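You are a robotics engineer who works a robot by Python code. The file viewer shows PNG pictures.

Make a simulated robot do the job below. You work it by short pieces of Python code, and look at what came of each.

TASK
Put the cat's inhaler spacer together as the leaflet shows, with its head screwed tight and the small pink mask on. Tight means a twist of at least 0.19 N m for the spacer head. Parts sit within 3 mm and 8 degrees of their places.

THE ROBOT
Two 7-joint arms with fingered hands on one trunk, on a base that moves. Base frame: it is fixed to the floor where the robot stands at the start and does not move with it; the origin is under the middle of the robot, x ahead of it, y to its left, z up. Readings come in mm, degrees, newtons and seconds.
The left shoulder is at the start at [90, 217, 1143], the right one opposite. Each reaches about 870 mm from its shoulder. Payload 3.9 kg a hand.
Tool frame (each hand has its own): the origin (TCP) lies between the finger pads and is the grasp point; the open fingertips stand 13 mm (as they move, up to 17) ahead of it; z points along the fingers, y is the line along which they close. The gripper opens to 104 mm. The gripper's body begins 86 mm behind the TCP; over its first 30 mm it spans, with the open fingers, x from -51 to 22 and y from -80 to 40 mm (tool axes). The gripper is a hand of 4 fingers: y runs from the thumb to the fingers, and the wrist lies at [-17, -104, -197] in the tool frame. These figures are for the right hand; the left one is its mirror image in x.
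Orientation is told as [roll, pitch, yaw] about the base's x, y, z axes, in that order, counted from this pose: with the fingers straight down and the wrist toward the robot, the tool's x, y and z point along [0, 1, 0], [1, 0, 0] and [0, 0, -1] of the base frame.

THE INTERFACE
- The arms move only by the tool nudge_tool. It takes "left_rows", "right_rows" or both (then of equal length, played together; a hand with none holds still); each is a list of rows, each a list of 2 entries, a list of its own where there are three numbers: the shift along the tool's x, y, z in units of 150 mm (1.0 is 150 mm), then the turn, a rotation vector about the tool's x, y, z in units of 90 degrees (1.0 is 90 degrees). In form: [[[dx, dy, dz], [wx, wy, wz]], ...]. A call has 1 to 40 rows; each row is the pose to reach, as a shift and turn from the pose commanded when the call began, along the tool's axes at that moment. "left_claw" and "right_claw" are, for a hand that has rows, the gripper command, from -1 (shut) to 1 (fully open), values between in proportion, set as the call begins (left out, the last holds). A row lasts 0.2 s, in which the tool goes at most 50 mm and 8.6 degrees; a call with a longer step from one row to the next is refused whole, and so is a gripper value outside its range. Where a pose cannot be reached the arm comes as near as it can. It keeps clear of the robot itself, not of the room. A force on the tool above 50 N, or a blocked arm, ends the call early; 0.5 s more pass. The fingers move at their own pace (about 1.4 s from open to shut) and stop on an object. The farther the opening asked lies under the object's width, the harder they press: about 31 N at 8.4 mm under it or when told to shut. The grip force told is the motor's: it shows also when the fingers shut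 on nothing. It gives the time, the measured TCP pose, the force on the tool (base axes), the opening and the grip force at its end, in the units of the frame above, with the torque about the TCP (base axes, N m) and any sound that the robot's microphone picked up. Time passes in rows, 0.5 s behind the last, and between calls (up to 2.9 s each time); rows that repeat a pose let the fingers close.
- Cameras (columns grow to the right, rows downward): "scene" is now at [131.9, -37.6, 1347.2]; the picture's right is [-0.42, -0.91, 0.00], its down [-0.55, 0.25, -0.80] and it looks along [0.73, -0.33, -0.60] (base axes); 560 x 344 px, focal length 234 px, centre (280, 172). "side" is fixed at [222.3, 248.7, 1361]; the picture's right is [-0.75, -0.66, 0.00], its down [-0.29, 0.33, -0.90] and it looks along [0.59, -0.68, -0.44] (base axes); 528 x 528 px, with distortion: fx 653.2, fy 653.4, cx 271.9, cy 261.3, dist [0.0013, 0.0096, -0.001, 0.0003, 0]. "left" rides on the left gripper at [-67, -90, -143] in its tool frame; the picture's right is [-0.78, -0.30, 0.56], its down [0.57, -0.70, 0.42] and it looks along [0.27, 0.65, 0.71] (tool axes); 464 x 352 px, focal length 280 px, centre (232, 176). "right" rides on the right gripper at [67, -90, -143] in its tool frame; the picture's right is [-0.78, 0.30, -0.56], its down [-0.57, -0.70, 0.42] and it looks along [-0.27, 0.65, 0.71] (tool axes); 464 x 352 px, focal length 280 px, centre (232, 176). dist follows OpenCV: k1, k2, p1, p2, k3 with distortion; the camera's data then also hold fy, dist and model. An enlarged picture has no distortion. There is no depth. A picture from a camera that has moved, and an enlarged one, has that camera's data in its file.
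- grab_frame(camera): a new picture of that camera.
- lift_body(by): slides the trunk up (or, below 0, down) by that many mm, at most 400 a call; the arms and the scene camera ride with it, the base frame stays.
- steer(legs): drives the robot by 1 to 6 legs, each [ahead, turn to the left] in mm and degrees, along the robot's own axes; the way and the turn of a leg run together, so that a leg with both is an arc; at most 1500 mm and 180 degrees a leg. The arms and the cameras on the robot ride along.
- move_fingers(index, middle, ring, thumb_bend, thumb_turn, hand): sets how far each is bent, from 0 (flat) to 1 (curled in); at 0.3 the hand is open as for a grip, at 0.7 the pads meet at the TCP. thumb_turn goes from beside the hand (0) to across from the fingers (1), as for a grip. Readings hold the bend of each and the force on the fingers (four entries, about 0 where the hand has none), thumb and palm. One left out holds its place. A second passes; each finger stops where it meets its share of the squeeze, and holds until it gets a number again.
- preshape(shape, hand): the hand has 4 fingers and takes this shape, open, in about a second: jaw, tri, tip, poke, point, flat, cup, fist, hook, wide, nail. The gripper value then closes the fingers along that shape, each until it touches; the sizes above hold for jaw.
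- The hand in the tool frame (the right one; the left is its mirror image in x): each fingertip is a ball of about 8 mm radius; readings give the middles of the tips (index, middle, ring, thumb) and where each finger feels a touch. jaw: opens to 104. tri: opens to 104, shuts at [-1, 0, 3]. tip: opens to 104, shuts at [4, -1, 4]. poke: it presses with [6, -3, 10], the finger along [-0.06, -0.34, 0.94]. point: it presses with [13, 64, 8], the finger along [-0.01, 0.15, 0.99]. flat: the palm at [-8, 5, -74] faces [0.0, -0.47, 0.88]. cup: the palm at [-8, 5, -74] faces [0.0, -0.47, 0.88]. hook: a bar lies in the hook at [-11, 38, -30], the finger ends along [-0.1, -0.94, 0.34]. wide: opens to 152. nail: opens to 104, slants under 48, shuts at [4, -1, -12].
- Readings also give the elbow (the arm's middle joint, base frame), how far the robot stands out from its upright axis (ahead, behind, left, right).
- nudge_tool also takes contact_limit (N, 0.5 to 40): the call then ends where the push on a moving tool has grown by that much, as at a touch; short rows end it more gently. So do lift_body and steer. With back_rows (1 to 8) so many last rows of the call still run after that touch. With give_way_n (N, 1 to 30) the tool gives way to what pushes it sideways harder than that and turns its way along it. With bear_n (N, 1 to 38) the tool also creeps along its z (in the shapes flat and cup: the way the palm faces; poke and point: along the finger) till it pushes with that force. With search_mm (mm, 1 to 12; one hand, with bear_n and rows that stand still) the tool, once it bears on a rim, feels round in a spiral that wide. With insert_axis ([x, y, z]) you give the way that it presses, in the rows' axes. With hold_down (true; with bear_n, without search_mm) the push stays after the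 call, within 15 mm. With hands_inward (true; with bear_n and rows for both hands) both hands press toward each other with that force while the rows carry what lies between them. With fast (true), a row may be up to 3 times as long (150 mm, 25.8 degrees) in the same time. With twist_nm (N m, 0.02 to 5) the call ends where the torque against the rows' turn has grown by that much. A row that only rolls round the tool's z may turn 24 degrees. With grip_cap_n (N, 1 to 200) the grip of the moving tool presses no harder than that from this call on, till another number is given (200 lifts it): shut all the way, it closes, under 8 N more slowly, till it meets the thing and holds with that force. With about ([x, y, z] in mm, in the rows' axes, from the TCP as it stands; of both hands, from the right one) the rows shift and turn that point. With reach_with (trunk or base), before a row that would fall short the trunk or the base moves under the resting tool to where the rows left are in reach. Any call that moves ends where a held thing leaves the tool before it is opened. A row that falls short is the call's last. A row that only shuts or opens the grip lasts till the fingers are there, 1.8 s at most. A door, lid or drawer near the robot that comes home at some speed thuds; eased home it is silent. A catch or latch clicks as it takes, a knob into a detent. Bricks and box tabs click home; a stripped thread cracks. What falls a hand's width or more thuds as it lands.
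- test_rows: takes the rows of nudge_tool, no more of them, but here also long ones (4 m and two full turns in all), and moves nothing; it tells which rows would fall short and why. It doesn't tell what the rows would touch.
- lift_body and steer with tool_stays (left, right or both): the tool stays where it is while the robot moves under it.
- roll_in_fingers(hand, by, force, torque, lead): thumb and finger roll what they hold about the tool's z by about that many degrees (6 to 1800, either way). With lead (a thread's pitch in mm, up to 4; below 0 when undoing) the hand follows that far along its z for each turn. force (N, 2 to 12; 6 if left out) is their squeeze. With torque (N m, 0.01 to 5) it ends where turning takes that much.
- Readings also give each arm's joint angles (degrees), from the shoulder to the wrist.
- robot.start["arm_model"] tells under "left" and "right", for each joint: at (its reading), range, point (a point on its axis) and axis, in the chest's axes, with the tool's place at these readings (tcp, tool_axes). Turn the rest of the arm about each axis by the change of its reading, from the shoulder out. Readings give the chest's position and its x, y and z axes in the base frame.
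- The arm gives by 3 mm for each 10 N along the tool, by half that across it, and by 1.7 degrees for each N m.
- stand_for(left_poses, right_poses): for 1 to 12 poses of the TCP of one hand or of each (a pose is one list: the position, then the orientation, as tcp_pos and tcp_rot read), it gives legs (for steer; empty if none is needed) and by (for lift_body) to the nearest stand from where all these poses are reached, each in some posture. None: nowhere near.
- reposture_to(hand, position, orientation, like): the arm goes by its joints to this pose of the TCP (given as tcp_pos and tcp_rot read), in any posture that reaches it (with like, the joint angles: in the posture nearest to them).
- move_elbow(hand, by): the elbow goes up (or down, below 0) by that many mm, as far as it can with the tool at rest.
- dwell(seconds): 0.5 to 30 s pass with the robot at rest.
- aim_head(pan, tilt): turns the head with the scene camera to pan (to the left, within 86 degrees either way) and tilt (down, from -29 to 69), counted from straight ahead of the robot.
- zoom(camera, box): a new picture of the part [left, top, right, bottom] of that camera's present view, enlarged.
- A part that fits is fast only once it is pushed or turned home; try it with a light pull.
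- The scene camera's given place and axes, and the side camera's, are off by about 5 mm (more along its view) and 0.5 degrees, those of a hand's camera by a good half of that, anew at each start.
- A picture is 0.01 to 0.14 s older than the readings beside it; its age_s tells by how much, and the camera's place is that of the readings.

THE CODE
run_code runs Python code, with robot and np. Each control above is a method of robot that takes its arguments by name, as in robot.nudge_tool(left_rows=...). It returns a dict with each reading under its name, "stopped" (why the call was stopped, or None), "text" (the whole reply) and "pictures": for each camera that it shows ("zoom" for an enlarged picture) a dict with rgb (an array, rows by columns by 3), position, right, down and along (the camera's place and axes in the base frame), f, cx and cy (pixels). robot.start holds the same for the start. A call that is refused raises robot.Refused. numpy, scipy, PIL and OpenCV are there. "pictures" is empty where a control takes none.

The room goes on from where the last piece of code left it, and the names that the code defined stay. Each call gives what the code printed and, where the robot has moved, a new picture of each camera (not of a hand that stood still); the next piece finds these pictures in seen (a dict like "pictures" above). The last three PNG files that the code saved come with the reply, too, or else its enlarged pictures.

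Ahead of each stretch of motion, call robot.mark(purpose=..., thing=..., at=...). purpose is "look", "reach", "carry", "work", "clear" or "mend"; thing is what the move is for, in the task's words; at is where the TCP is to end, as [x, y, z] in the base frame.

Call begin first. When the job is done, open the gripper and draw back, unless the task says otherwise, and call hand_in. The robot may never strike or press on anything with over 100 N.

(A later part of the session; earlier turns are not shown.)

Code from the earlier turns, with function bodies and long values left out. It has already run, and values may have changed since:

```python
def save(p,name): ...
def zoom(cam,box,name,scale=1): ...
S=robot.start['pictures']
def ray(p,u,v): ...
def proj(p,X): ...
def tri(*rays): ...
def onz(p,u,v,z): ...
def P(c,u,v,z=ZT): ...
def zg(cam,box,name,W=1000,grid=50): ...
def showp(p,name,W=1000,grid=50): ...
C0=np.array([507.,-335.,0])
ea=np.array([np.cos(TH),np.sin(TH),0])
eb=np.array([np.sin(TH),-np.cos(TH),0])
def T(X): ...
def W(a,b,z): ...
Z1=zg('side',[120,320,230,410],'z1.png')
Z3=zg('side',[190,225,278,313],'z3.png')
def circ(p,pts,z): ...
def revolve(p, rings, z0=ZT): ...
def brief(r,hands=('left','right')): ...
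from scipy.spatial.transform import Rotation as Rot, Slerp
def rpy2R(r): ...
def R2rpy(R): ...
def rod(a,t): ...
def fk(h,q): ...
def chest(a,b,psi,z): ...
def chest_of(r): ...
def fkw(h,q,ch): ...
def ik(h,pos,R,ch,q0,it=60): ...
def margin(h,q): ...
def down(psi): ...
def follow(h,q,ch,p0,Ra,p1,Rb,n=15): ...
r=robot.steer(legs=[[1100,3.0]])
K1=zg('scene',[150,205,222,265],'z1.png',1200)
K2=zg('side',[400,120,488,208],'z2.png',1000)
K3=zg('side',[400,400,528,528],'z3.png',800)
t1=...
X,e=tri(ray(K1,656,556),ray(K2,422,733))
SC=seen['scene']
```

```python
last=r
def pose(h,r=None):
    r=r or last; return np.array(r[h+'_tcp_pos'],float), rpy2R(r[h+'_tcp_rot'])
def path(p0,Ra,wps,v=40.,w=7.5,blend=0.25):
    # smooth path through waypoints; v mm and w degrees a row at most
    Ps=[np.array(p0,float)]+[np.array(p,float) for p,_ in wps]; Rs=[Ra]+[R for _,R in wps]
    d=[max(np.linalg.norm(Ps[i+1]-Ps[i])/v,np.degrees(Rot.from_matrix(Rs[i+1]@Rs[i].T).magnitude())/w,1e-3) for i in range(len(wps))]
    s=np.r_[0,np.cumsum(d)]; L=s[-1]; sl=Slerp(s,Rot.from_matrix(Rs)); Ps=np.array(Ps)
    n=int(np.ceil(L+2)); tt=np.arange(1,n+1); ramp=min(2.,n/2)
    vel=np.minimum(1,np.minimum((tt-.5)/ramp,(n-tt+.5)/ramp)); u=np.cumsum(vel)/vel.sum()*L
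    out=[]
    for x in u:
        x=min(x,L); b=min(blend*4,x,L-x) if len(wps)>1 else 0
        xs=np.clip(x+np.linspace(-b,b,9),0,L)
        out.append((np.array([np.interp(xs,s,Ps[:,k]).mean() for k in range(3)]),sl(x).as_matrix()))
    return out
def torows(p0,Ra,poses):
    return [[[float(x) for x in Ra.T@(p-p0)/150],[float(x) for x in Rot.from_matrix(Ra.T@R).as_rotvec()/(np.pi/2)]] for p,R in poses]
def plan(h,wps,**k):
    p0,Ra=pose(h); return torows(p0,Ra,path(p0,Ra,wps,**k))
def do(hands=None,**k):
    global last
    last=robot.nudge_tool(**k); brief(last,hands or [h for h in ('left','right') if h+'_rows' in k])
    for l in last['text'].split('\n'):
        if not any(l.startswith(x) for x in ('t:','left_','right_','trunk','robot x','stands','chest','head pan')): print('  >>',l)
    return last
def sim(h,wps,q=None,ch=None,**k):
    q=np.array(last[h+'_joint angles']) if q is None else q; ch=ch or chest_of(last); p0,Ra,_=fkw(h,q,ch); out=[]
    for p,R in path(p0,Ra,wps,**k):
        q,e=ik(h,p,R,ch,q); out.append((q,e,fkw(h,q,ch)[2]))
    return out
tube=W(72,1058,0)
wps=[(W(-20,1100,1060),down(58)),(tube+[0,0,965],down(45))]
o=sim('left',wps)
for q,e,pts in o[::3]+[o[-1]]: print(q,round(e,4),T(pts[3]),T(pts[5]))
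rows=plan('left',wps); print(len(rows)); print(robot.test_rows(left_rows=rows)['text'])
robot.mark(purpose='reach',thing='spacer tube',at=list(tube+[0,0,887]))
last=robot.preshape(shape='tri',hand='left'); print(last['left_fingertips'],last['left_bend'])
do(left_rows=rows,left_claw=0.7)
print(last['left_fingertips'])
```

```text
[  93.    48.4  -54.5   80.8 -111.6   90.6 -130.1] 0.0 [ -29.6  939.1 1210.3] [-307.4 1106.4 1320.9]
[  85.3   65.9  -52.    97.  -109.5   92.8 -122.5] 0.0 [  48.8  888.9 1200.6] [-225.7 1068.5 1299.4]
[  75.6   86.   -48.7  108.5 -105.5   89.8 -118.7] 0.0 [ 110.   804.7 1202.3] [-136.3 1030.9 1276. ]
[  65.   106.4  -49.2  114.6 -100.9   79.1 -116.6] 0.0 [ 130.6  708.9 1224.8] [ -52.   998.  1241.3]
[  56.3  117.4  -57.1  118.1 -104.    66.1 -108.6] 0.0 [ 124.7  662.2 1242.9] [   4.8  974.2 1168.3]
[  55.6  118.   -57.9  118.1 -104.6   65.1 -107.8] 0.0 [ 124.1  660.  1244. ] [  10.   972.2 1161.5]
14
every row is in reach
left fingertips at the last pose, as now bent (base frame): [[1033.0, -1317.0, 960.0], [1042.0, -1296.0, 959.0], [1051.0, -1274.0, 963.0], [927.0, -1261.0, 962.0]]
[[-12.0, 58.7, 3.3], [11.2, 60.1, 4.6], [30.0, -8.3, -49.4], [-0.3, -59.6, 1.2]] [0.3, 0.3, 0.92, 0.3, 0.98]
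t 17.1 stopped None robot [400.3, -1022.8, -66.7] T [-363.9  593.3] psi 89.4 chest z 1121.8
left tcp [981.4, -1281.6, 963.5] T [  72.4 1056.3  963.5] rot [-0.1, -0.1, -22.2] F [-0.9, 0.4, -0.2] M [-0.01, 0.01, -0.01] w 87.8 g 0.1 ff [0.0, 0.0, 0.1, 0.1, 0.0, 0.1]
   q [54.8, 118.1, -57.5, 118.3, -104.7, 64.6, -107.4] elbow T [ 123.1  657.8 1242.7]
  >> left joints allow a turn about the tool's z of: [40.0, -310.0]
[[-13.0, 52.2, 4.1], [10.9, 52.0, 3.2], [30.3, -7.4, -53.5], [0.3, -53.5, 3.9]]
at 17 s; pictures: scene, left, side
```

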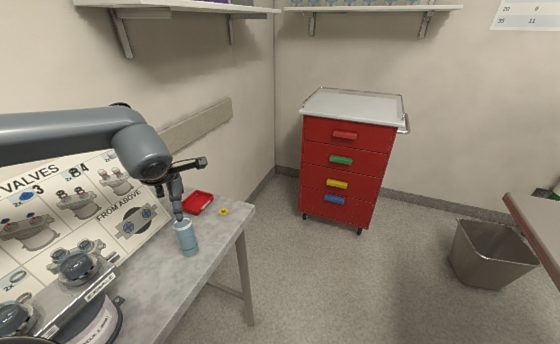

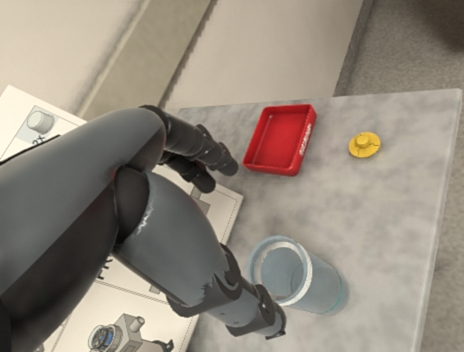

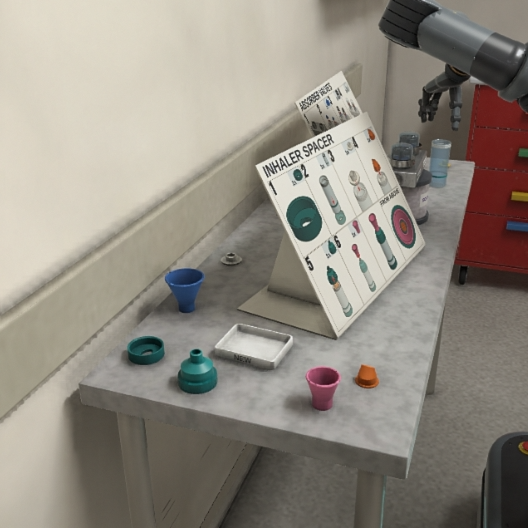

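```python
K1=zg('left',[225,215,365,335],'z1.png',1200)
K2=zg('side',[400,55,510,195],'z2.png',1000)
K3=zg('scene',[140,160,230,265],'z3.png',1200)
def tips(h,r=None):
    r=r or last; p,R=pose(h,r); return p+np.array(r[h+'_fingertips'])@R.T
print(proj(K1,tips('left')),proj(K2,tips('left')),proj(K3,tips('left')))
```

```text
[[  88.4 -351.7]
 [ -96.1 -218.8]
 [-637.2  245.6]
 [ 377.8  805.3]] [[337.8 429.6]
 [286.3 434.3]
 [367.8 313.7]
 [504.9 497.6]] [[563.2 232.2]
 [496.2 246.8]
 [399.1 230.9]
 [548.6 421.3]]
at 17 s; pictures: z1.png, z2.png, z3.png
```

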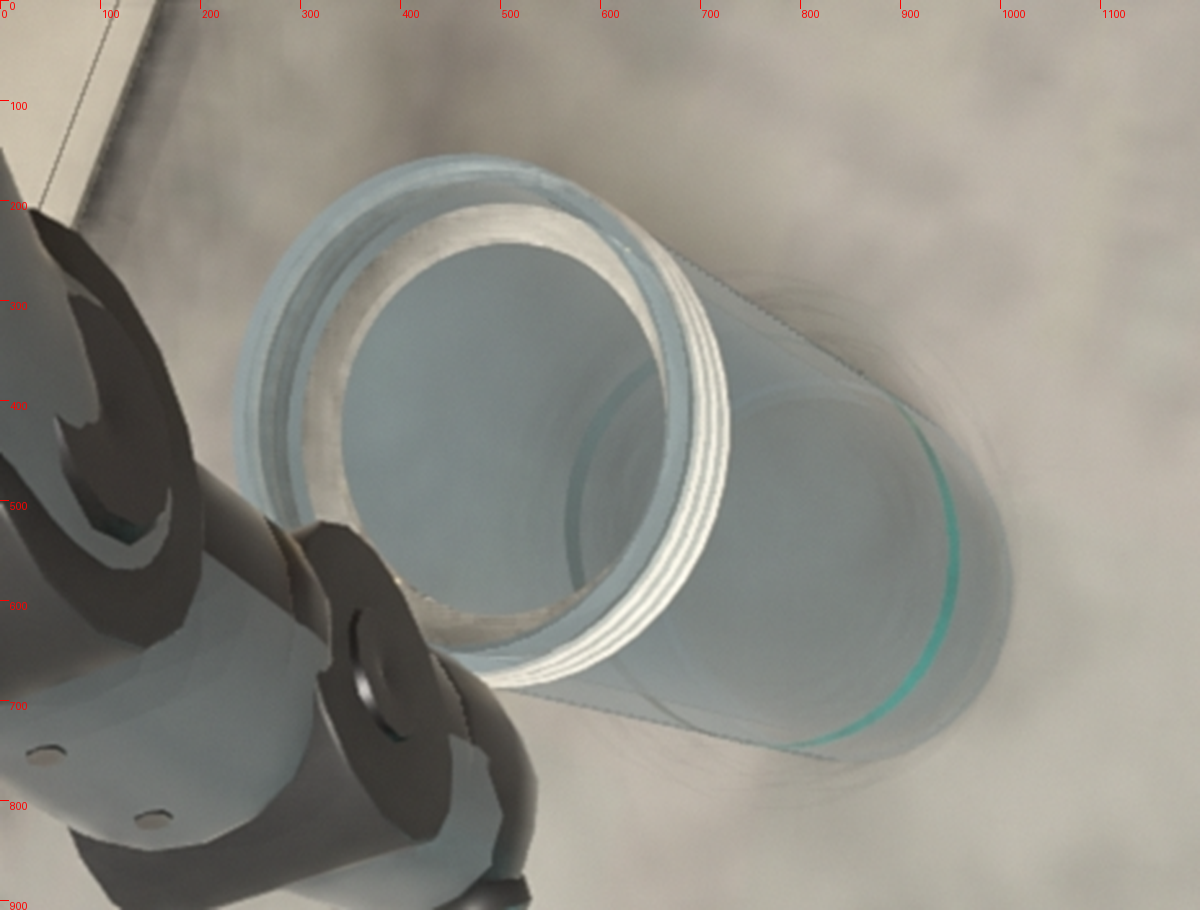

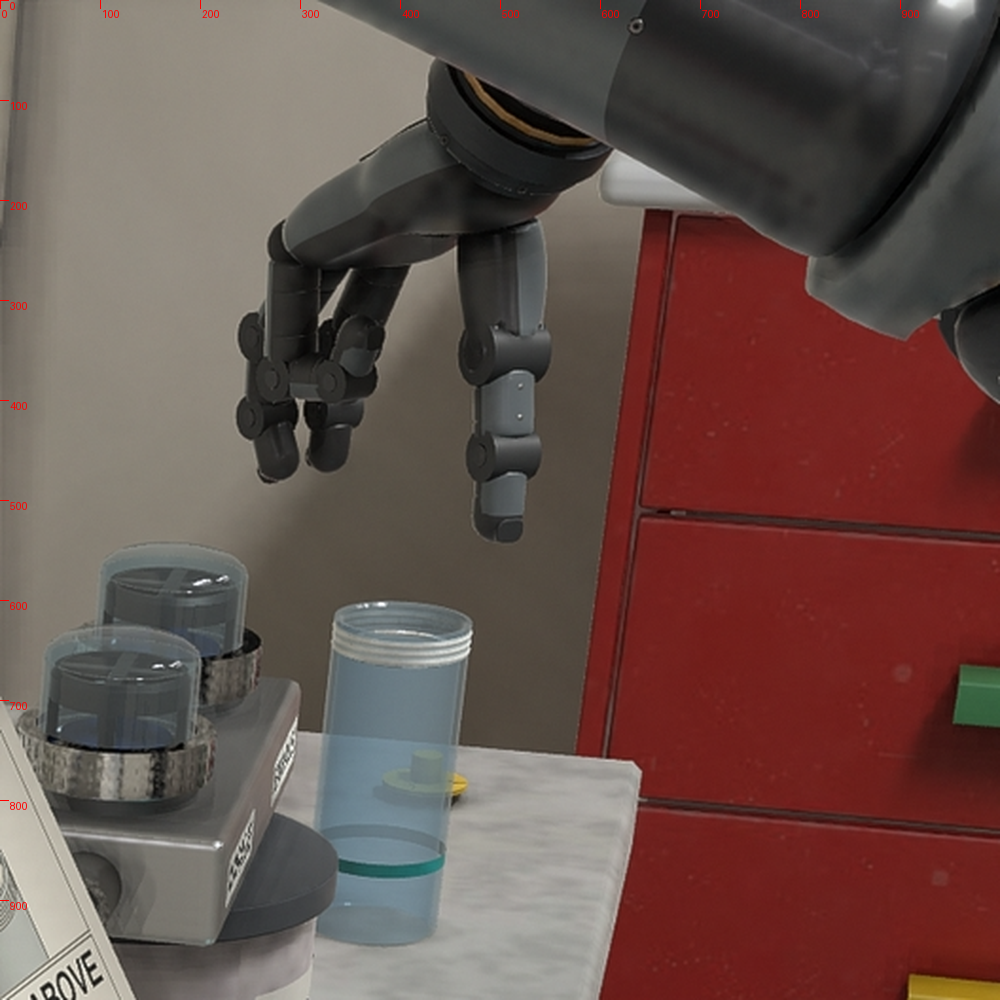

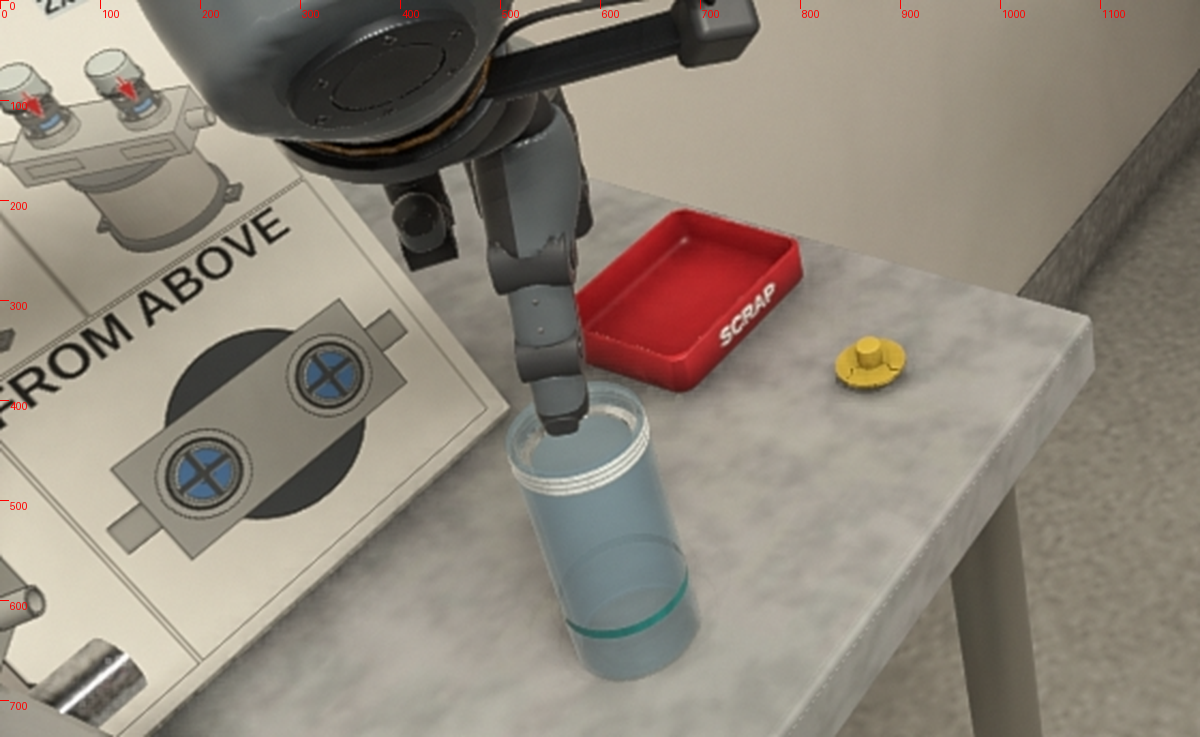

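```python
top=[(233,430),(255,310),(330,205),(470,153),(560,175),(640,245),(680,320),(692,410),(675,510),(620,605),(550,660),(490,673)]
bot=[(960,450),(1000,515),(1014,590),(990,670),(940,730),(850,763)]
for z in (895,900,905,910): print(z,circ(K1,top,z))
for z in (780,785,790): print(z,circ(K1,bot,z))
print(revolve(K1,[bot,top,[(343,430),(365,330),(430,265),(510,242),(600,275),(648,340),(400,578),(490,614)],[(302,430),(330,315),(410,228),(510,203),(590,228)]]))
tp=tips('left')
o2=np.array([[325,449],[277,460],[498,520]])-proj(K2,tp[[0,1,3]]); print(o2)
o3=np.array([562,410])-proj(K3,tp[3]); print(o3)
X,e=tri(ray(K2,*(np.array([403,621])-o2.mean(0))),ray(K3,*(np.array([577,427])-o3))); print(X,e)
```

```text
895 (array([  978.2, -1273.1]), np.float64(26.78271357595132), np.float64(0.30853516614087795))
900 (array([  975.7, -1274. ]), np.float64(26.14865312193198), np.float64(0.301230829860188))
905 (array([  973.2, -1274.9]), np.float64(25.514592667959747), np.float64(0.29392649353449585))
910 (array([  970.7, -1275.8]), np.float64(24.880532214010156), np.float64(0.2866221571890577))
780 (array([  975.4, -1274.3]), np.float64(25.68497864739753), np.float64(0.33451223840799216))
785 (array([  973.8, -1274.8]), np.float64(25.291278790809642), np.float64(0.3293848282144545))
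790 (array([  972.2, -1275.4]), np.float64(24.897578934096057), np.float64(0.3242574180973463))
{'c': array([  973.8, -1274.8]), 'd': array([50.6, 51.3, 37.6, 45.2]), 'h': array([  0. , 118.8, 107.4, 109.5]), 'res': 0.42}
[[-12.8  19.4]
 [ -9.3  25.7]
 [ -6.9  22.4]]
[ 13.4 -11.3]
[  969.3 -1274.8   914.9] [0.8, 0.8]
at 17 s; pictures: none, as the robot has not moved
```

```python
tube=np.array([971.5,-1275.3,0]); Rt=down(45)
tgt=tube-Rt@np.array([-0.5,0.8,0])
do(left_rows=plan('left',[(tgt+[0,0,940],Rt),(tgt+[0,0,892],Rt)],v=22,blend=0.1),left_claw=0.5)
K1=zg('left',[130,120,350,340],'z1.png',1100)
K2=zg('side',[400,100,490,195],'z2.png',900)
```

```text
t 18.6 stopped None robot [400.3, -1022.8, -66.7] T [-363.9  593.3] psi 89.4 chest z 1121.8
left tcp [971.4, -1275.5, 892.3] T [  65.5 1046.9  892.3] rot [0.0, -0.1, -22.2] F [-0.9, -0.2, -0.3] M [0.03, 0.01, -0.02] w 78.3 g 0.0 ff [0.0, 0.0, 0.0, 0.0, 0.1, 0.0]
   q [48.9, 114.2, -60.9, 121.2, -115.1, 60.0, -97.4] elbow T [ 127.2  675.2 1230.9]
  >> left joints allow a turn about the tool's z of: [30.0, -330.0]
at 19 s; pictures: scene, left, side, z1.png, z2.png
```

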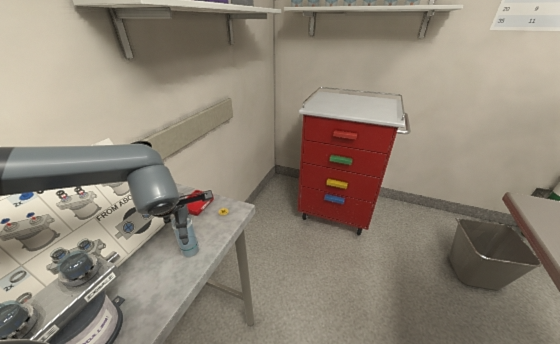

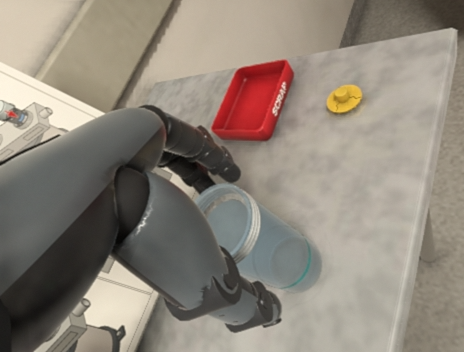

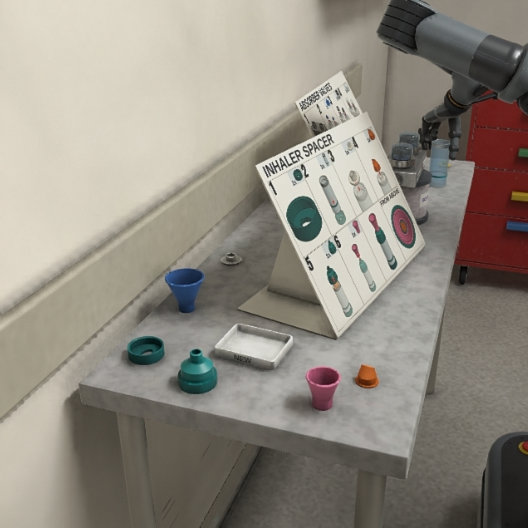

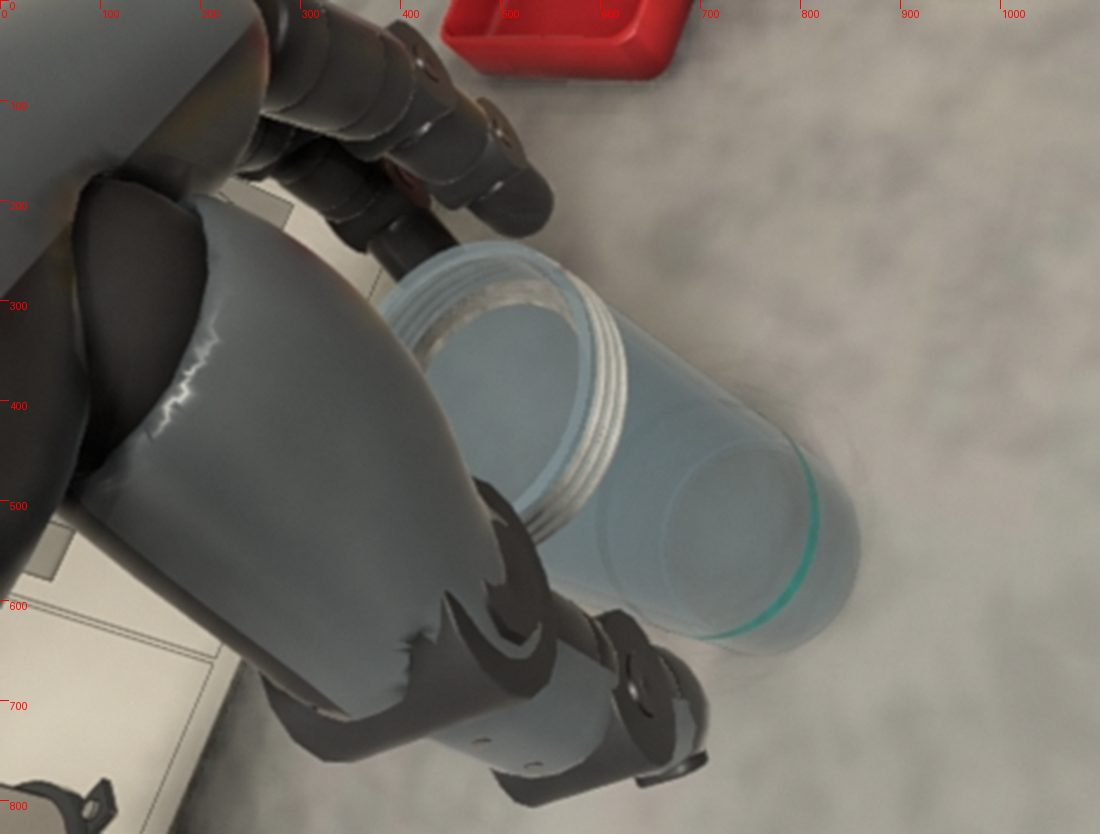

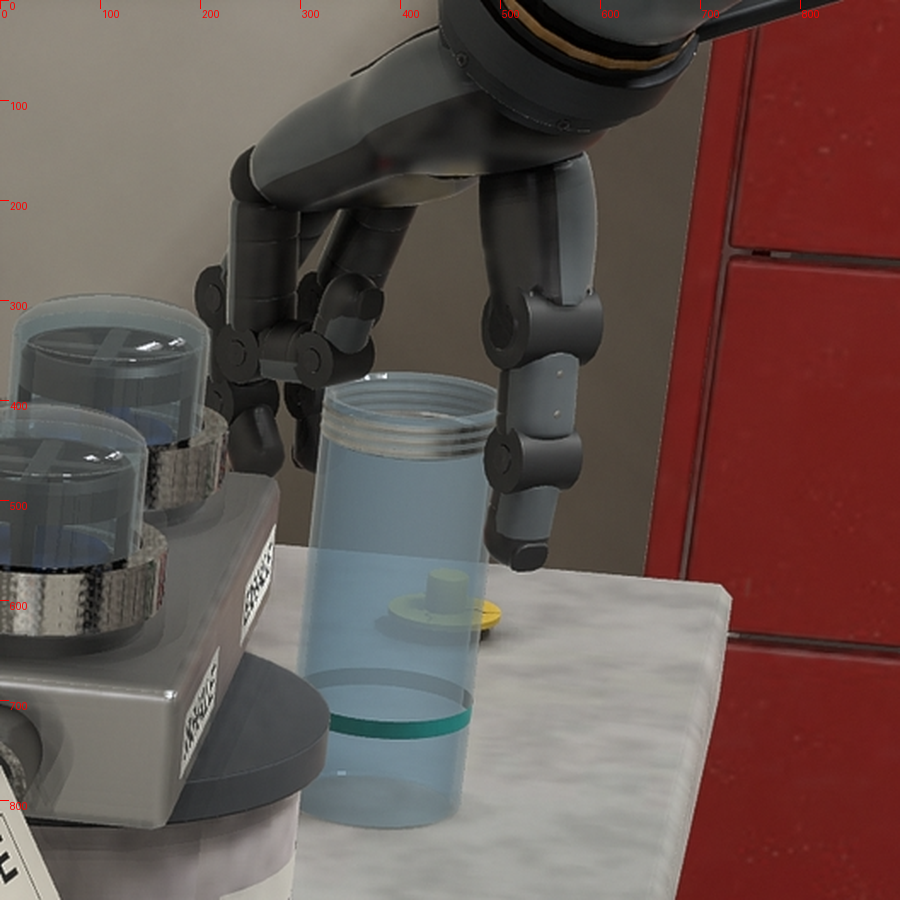

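```python
print(proj(K1,tips('left')))
p,R=pose('left')
top=[(380,315),(430,260),(495,241),(550,258),(583,305),(593,370),(580,440),(550,495)]
for z in (905,910,915): c,rr,e=circ(K1,top,z); print(z,R.T@(np.r_[c,z]-p),rr,e)
Z=[[0,0,0],[0,0,0]]
do(left_rows=[Z],left_claw=-1,grip_cap_n=20)
print(last['left_fingertips'])
K1=zg('left',[130,120,350,340],'z1.png',1100)
K2=zg('side',[400,100,490,195],'z2.png',900)
```

```text
[[508.4 207.1]
 [417.7 268.3]
 [142.6 480.5]
 [632.4 710.3]]
905 [  2.7   5.  -12.7] 26.175412220286262 0.7792562056473571
910 [ -0.    1.3 -17.7] 25.164778543819008 0.7491690934413207
915 [ -2.7  -2.3 -22.7] 24.154144867437775 0.7190819813544636
t 20.9 stopped None robot [400.3, -1022.8, -66.7] T [-363.9  593.3] psi 89.4 chest z 1121.8
left tcp [971.5, -1275.5, 892.5] T [  65.6 1046.9  892.5] rot [0.0, -0.1, -22.2] F [-0.4, -0.4, 0.5] M [-0.02, 0.01, 0.01] w 38.1 g 19.7 ff [8.9, 9.7, 0.1, 0.0, 17.9, 0.0]
   q [48.9, 114.2, -60.9, 121.2, -115.1, 60.0, -97.4] elbow T [ 127.2  675.2 1230.9]
  >> left joints allow a turn about the tool's z of: [30.0, -330.0]
[[-9.2, 26.5, 4.1], [10.4, 24.5, 3.8], [29.9, -7.3, -58.8], [0.2, -30.0, 3.3]]
at 21 s; pictures: scene, left, side, z1.png, z2.png
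```

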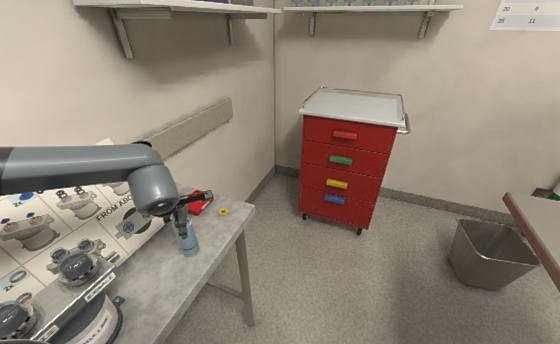

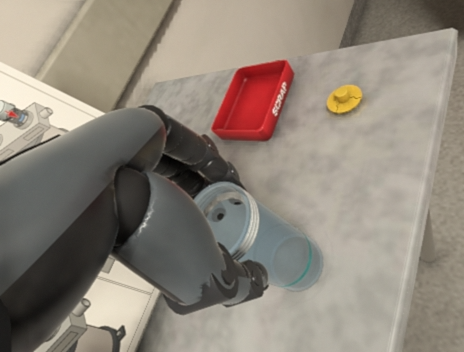

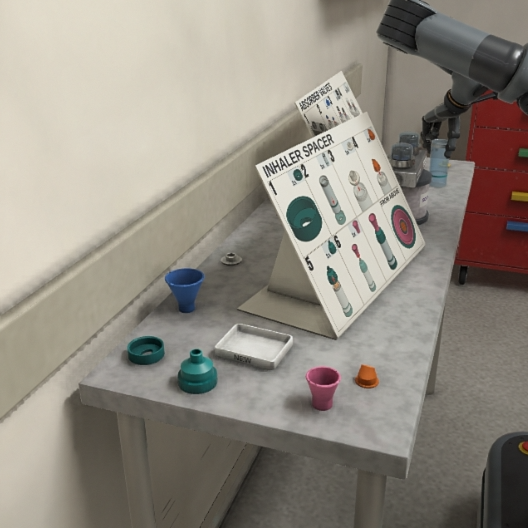

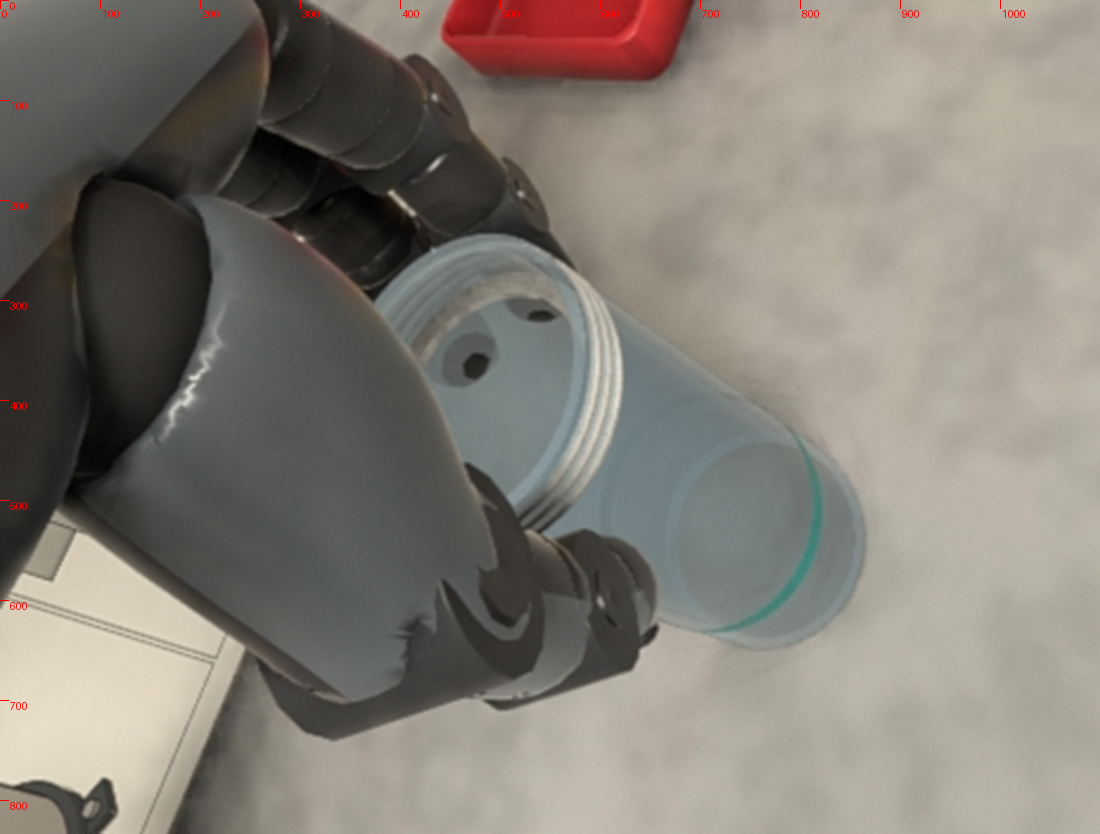

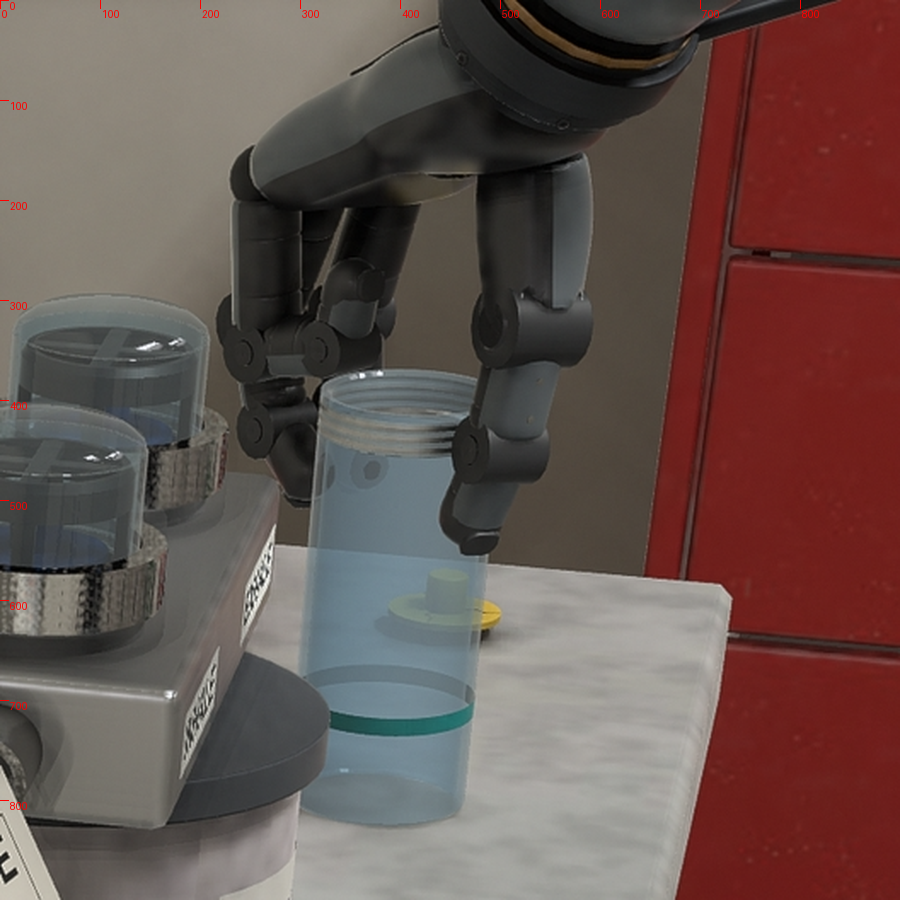

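```python
def Tn(X): X=np.atleast_2d(X); return np.c_[(X-C0)@ea,(X-C0)@eb,X[:,2]]
LF0=np.array([144,233,790.]); LFu=np.array([56-144,679-233,0.]); LFv=np.array([290-144,266-233,268.])
uu,vv=np.meshgrid(np.linspace(0,1,24),np.linspace(0,1,16)); LEAF=LF0+uu.reshape(-1,1)*LFu+vv.reshape(-1,1)*LFv
from scipy.spatial import cKDTree
LT=cKDTree(LEAF)
def spheres(h,q,ch):
    p,R,pts=fkw(h,q,ch); sx=-1 if h=='left' else 1; S_=[]
    for s in np.linspace(0,1,5): S_.append((pts[1]*(1-s)+pts[3]*s,68))
    for s in np.linspace(0.2,1,6): S_.append((pts[3]*(1-s)+pts[5]*s,52))
    for v,rr in [((-17,-71,-153),42),((-15,-20,-105),38),((-15,30,-80),32),((67,-90,-143),26),((0,-45,-55),20),((0,35,-40),22),((-35,25,-45),18)]:
        S_.append((p+R@(np.array(v)*[sx,1,1]),rr))
    return Tn(np.array([s for s,_ in S_])),np.array([x for _,x in S_])
def clear(h,q,ch):
    X,rr=spheres(h,q,ch)
    wall=(500-X[:,0]-rr).min()
    dz=np.maximum(0,np.maximum(836-X[:,2],X[:,2]-972)); rail=(np.hypot(np.maximum(0,478-X[:,0]),dz)-rr).min()
    leaf=(LT.query(X)[0]-rr).min()
    return round(min(wall,rail)),round(leaf)
def baseclear(a,b,psi):
    c,s=np.cos(np.radians(psi)),np.sin(np.radians(psi)); P_=np.c_[np.linspace(42,440,12),np.full(12,38.)]-[a,b]
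    x=np.abs(P_@[c,s])-170; y=np.abs(P_@[s,-c])-165
    return (np.hypot(np.maximum(x,0),np.maximum(y,0))-70-20).min()
qL=np.array(last['left_joint angles'])
def run(h,q,ch,wps):
    o=sim(h,wps,q=q,ch=ch,v=60,w=12); cl=np.array([clear(h,x[0],ch) for x in o])
    return o[-1][0],round(max(x[1] for x in o),3),round(min(margin(h,x[0]) for x in o)),cl.min(0),T(o[-1][2][3]).round()
for (a,b,psi) in [(-130,-270,100),(-60,-290,95),(0,-290,90),(0,-290,80),(60,-270,90),(60,-290,75)]:
  for z in (1122,1222):
    for ph in (65,80):
        ch=chest(a,b,psi,z)
        q1=np.array([70,70,-55,95,-115,70,-120.]); q1,e=ik('left',W(340,200,1080),down(ph),ch,q1)
        print((a,b,psi,z,ph),round(baseclear(a,b,psi)),*run('left',q1,ch,[(W(405,400,930),down(ph)),(W(418,465,860),down(ph)),(W(418,465,800),down(ph))]))
```

```text
(-130, -270, 100, 1122, 65) 29 [  47.3   69.   -55.9   27.8  -85.8   39.5 -171. ] 0.113 1 [-3  8] [ 281.   48. 1074.]
(-130, -270, 100, 1122, 80) 29 [  49.6   59.8  -36.3    8.2  -82.4   45.  -171. ] 0.649 1 [-28  21] [ 249.   73. 1061.]
(-130, -270, 100, 1222, 65) 29 [  60.2   54.5 -146.    11.8   55.7   47.3 -171. ] 0.99 1 [-15  -1] [ 231.   82. 1145.]
(-130, -270, 100, 1222, 80) 29 [  65.6   60.  -146.    25.4   63.9   62.  -171. ] 1.413 1 [-29 -20] [ 244.   82. 1178.]
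(-60, -290, 95, 1122, 65) 55 [  56.    59.2  -55.9   30.9 -103.5   43.  -164.9] 0.0 7 [0 8] [ 335.   34. 1072.]
(-60, -290, 95, 1122, 80) 55 [  54.5   56.5  -50.5   23.   -88.4   42.1 -171. ] 0.35 1 [-10  18] [ 328.   37. 1062.]
(-60, -290, 95, 1222, 65) 55 [  57.3   39.5   -7.2    3.  -135.6   30.  -171. ] 0.197 1 [-6 -4] [ 267.   69. 1148.]
(-60, -290, 95, 1222, 80) 55 [  66.6   46.4 -146.     9.5   56.7   63.  -170.9] 1.363 1 [-16  18] [ 289.   60. 1151.]
(0, -290, 90, 1122, 65) 68 [  61.5   51.1  -57.7   35.5 -114.4   46.6 -153.3] 0.0 19 [-62   8] [ 386.   29. 1071.]
(0, -290, 90, 1122, 80) 68 [  62.2   52.3  -66.    31.5  -90.2   40.1 -171. ] 0.13 1 [-63  18] [ 389.   27. 1073.]
(0, -290, 90, 1222, 65) 68 [  60.7   31.6  -33.2    3.  -126.    32.1 -171. ] 0.036 1 [-66   8] [ 308.   58. 1137.]
(0, -290, 90, 1222, 80) 68 [  62.5   35.3 -135.4    7.8   -1.    28.1 -171. ] 0.503 1 [-67  18] [ 331.   38. 1111.]
(0, -290, 80, 1122, 65) 70 [  68.    23.1    0.3   13.7 -163.    47.1 -170.3] 0.086 1 [-73   8] [ 331.   24. 1067.]
(0, -290, 80, 1122, 80) 70 [  74.    28.9 -102.8    8.1  -48.7   38.5 -171. ] 0.35 1 [-77  14] [ 332.   23. 1063.]
(0, -290, 80, 1222, 65) 70 [  66.    19.7   17.     3.5 -163.    34.9 -171. ] 0.344 1 [-79   8] [ 326.   22. 1153.]
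(0, -290, 80, 1222, 80) 70 [  76.5   32.1 -146.     7.1   72.9   83.6 -169.3] 1.681 1 [-82  -7] [ 359.   12. 1168.]
(60, -270, 90, 1122, 65) 48 [  60.8   55.2  -61.    52.8 -121.5   51.7 -136.6] 0.0 24 [-120    8] [ 462.   38. 1077.]
(60, -270, 90, 1122, 80) 48 [  57.9   56.4  -58.7   50.8 -109.4   44.7 -160.3] 0.0 12 [-122   18] [ 470.   29. 1070.]
(60, -270, 90, 1222, 65) 48 [  56.5   44.1  -62.4   37.1 -123.1   40.4 -139.3] 0.0 18 [-123    8] [ 424.   50. 1131.]
(60, -270, 90, 1222, 80) 48 [  53.6   44.8  -59.4   34.5 -107.    33.9 -168.4] 0.0 4 [-126   18] [ 431.   41. 1123.]
(60, -290, 75, 1122, 65) 52 [  69.7   13.7   -6.2   18.  -163.    50.2 -161. ] 0.099 1 [-116    8] [ 369.   10. 1060.]
(60, -290, 75, 1122, 80) 52 [  75.6   14.5   12.7    3.  -163.    42.6 -171. ] 0.295 1 [-126   18] [ 375.   16. 1093.]
(60, -290, 75, 1222, 65) 52 [  70.1    9.9    8.4    3.  -163.    35.8 -164.4] 0.354 1 [-124    8] [ 358.   13. 1159.]
(60, -290, 75, 1222, 80) 52 [  62.9    8.5   32.    18.  -163.    44.8 -170.9] 0.664 1 [-133   18] [ 370.   -4. 1121.]
at 21 s; pictures: none, as the robot has not moved
```

```python
rng=np.random.default_rng(0)
def swivel_family(h,pos,R,ch,q,step=6,n=40):
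    out=[q]
    for sg in (1,-1):
        x=q.copy(); prev=None
        for k in range(n):
            p,Rc,pts,ax=fk(h,x); J=np.vstack([np.cross(ax,p-pts).T/300,ax.T]); nv=np.linalg.svd(J)[2][-1]
            nv=nv*sg*np.sign(nv[2]) if prev is None else nv*np.sign(nv@prev); prev=nv
            x,e=ik(h,pos,R,ch,x+step*nv,it=8)
            if e>2e-3 or margin(h,x)<2: break
            out.append(x)
    return out
def solutions(h,pos,R,ch,seeds):
    out=[]
    for s in seeds:
        q,e=ik(h,pos,R,ch,np.array(s,float))
        if e<1e-3: out+=swivel_family(h,pos,R,ch,q,step=12,n=18)
    return out
seedsL=[[60,55,-60,50,-120,50,-130],[60,55,-60,50,60,-50,50],[40,10,0,50,-160,60,-160],[40,10,0,50,20,-60,20]]
import time; t0=time.time()
for (a,b,psi) in [(-130,-270,100),(-60,-290,95),(0,-280,90),(60,-270,90),(-30,-280,75)]:
  for z in (1122,1222):
    for ph in (30,50,70):
        ch=chest(a,b,psi,z); sol=solutions('left',W(418,465,800),down(ph),ch,seedsL); res=[]
        for sg in (1,-1):
            ss=[(min(min(clear('left',q,ch)),3*margin('left',q)),q) for q in sol if q[5]*sg>0]
            if ss:
                sc,q=max(ss,key=lambda t:t[0]); res.append((round(sc),clear('left',q,ch),q.round().astype(int).tolist()))
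        print((a,b,psi,z,ph),res)
print(time.time()-t0)
```

```text
(-130, -270, 100, 1122, 30) [(-19, (-5, -19), [46, 57, -13, 30, -154, 62, -133]), (-13, (-5, -13), [46, 63, -52, 47, 46, -61, 75])]
(-130, -270, 100, 1122, 50) [(-3, (-3, 6), [50, 69, -55, 31, -105, 44, -152]), (-3, (-3, 10), [45, 71, -59, 55, 59, -47, 59])]
(-130, -270, 100, 1122, 70) [(1, (1, 32), [44, 72, -56, 53, 75, -39, 27])]
(-130, -270, 100, 1222, 30) []
(-130, -270, 100, 1222, 50) [(-15, (-3, -15), [47, 52, -64, 27, 62, -35, 51])]
(-130, -270, 100, 1222, 70) []
(-60, -290, 95, 1122, 30) [(-5, (-5, -5), [56, 45, -17, 27, -163, 65, -127]), (-5, (-5, 0), [58, 51, -65, 44, 47, -64, 82])]
(-60, -290, 95, 1122, 50) [(-3, (-3, 19), [59, 58, -58, 31, -116, 49, -141]), (-3, (-3, 25), [54, 59, -63, 54, 51, -53, 65])]
(-60, -290, 95, 1122, 70) [(1, (1, 50), [52, 62, -60, 55, 63, -43, 39])]
(-60, -290, 95, 1222, 30) []
(-60, -290, 95, 1222, 50) [(-3, (-3, -3), [58, 43, -87, 28, 68, -36, 64])]
(-60, -290, 95, 1222, 70) [(1, (1, 20), [54, 43, -64, 25, 71, -32, 25])]
(0, -280, 90, 1122, 30) [(-5, (-5, 9), [69, 44, -63, 30, -131, 64, -112]), (-5, (-5, 19), [62, 44, -67, 49, 43, -70, 88])]
(0, -280, 90, 1122, 50) [(-3, (-3, 36), [64, 52, -62, 40, -124, 54, -130]), (-3, (-3, 41), [58, 52, -66, 59, 45, -59, 73])]
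(0, -280, 90, 1122, 70) [(1, (1, 64), [59, 54, -57, 40, -111, 45, -158]), (1, (1, 69), [56, 56, -63, 62, 53, -48, 50])]
(0, -280, 90, 1222, 30) []
(0, -280, 90, 1222, 50) [(-3, (-3, 10), [61, 35, -60, 14, -123, 40, -138]), (-3, (-3, 19), [55, 38, -70, 39, 43, -46, 72])]
(0, -280, 90, 1222, 70) [(1, (1, 48), [53, 43, -68, 43, 53, -36, 48])]
(60, -270, 90, 1122, 30) [(-5, (-5, 29), [68, 45, -65, 42, -133, 71, -102]), (-5, (-5, 36), [61, 44, -67, 59, 40, -77, 95])]
(60, -270, 90, 1122, 50) [(-3, (-3, 58), [50, 43, -29, 54, -152, 69, -129]), (-3, (-3, 58), [45, 36, -34, 63, 19, -73, 65])]
(60, -270, 90, 1122, 70) [(1, (1, 65), [91, 53, -131, 52, -67, 26, -142]), (1, (1, 79), [39, 30, -16, 65, 17, -67, 35])]
(60, -270, 90, 1222, 30) [(-5, (-5, 2), [65, 29, -64, 17, -136, 57, -105]), (-5, (-5, 13), [58, 31, -71, 38, 38, -64, 96])]
(60, -270, 90, 1222, 50) [(-3, (-3, 36), [60, 41, -65, 34, -131, 49, -119]), (-3, (-3, 41), [53, 40, -70, 52, 37, -54, 83])]
(60, -270, 90, 1222, 70) [(1, (1, 67), [56, 45, -62, 37, -118, 38, -148]), (1, (1, 71), [48, 43, -60, 56, 38, -44, 58])]
(-30, -280, 75, 1122, 30) []
(-30, -280, 75, 1122, 50) []
(-30, -280, 75, 1122, 70) []
(-30, -280, 75, 1222, 30) []
(-30, -280, 75, 1222, 50) []
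(-30, -280, 75, 1222, 70) []
5.613205432891846
at 21 s; pictures: none, as the robot has not moved
```

```python
print('back edge',[T(onz(Z3,*uv,785)) for uv in [(60,497),(365,200),(565,0)]],[T(onz(Z1,*uv,785)) for uv in [(0,297),(295,5)]])
print('seat',T([1066.5,-597,0]),'base',T([931.3,-267.9,0]))
Lc=showp(seen['left'],'z1.png',1160)
Ls=showp(S['left'],'z2.png',1160)
Sd=zg('side',[0,100,330,430],'z3.png',1000)
```

```text
back edge [array([469.4, 401.2, 785. ]), array([466.9, 534.8, 785. ]), array([465.9, 638.5, 785. ])] [array([474. , 118.8, 785. ]), array([472.7, 227.4, 785. ])]
seat [415.1 457.6   0. ] base [417.3 101.8   0. ]
at 21 s; pictures: z1.png, z2.png, z3.png
```

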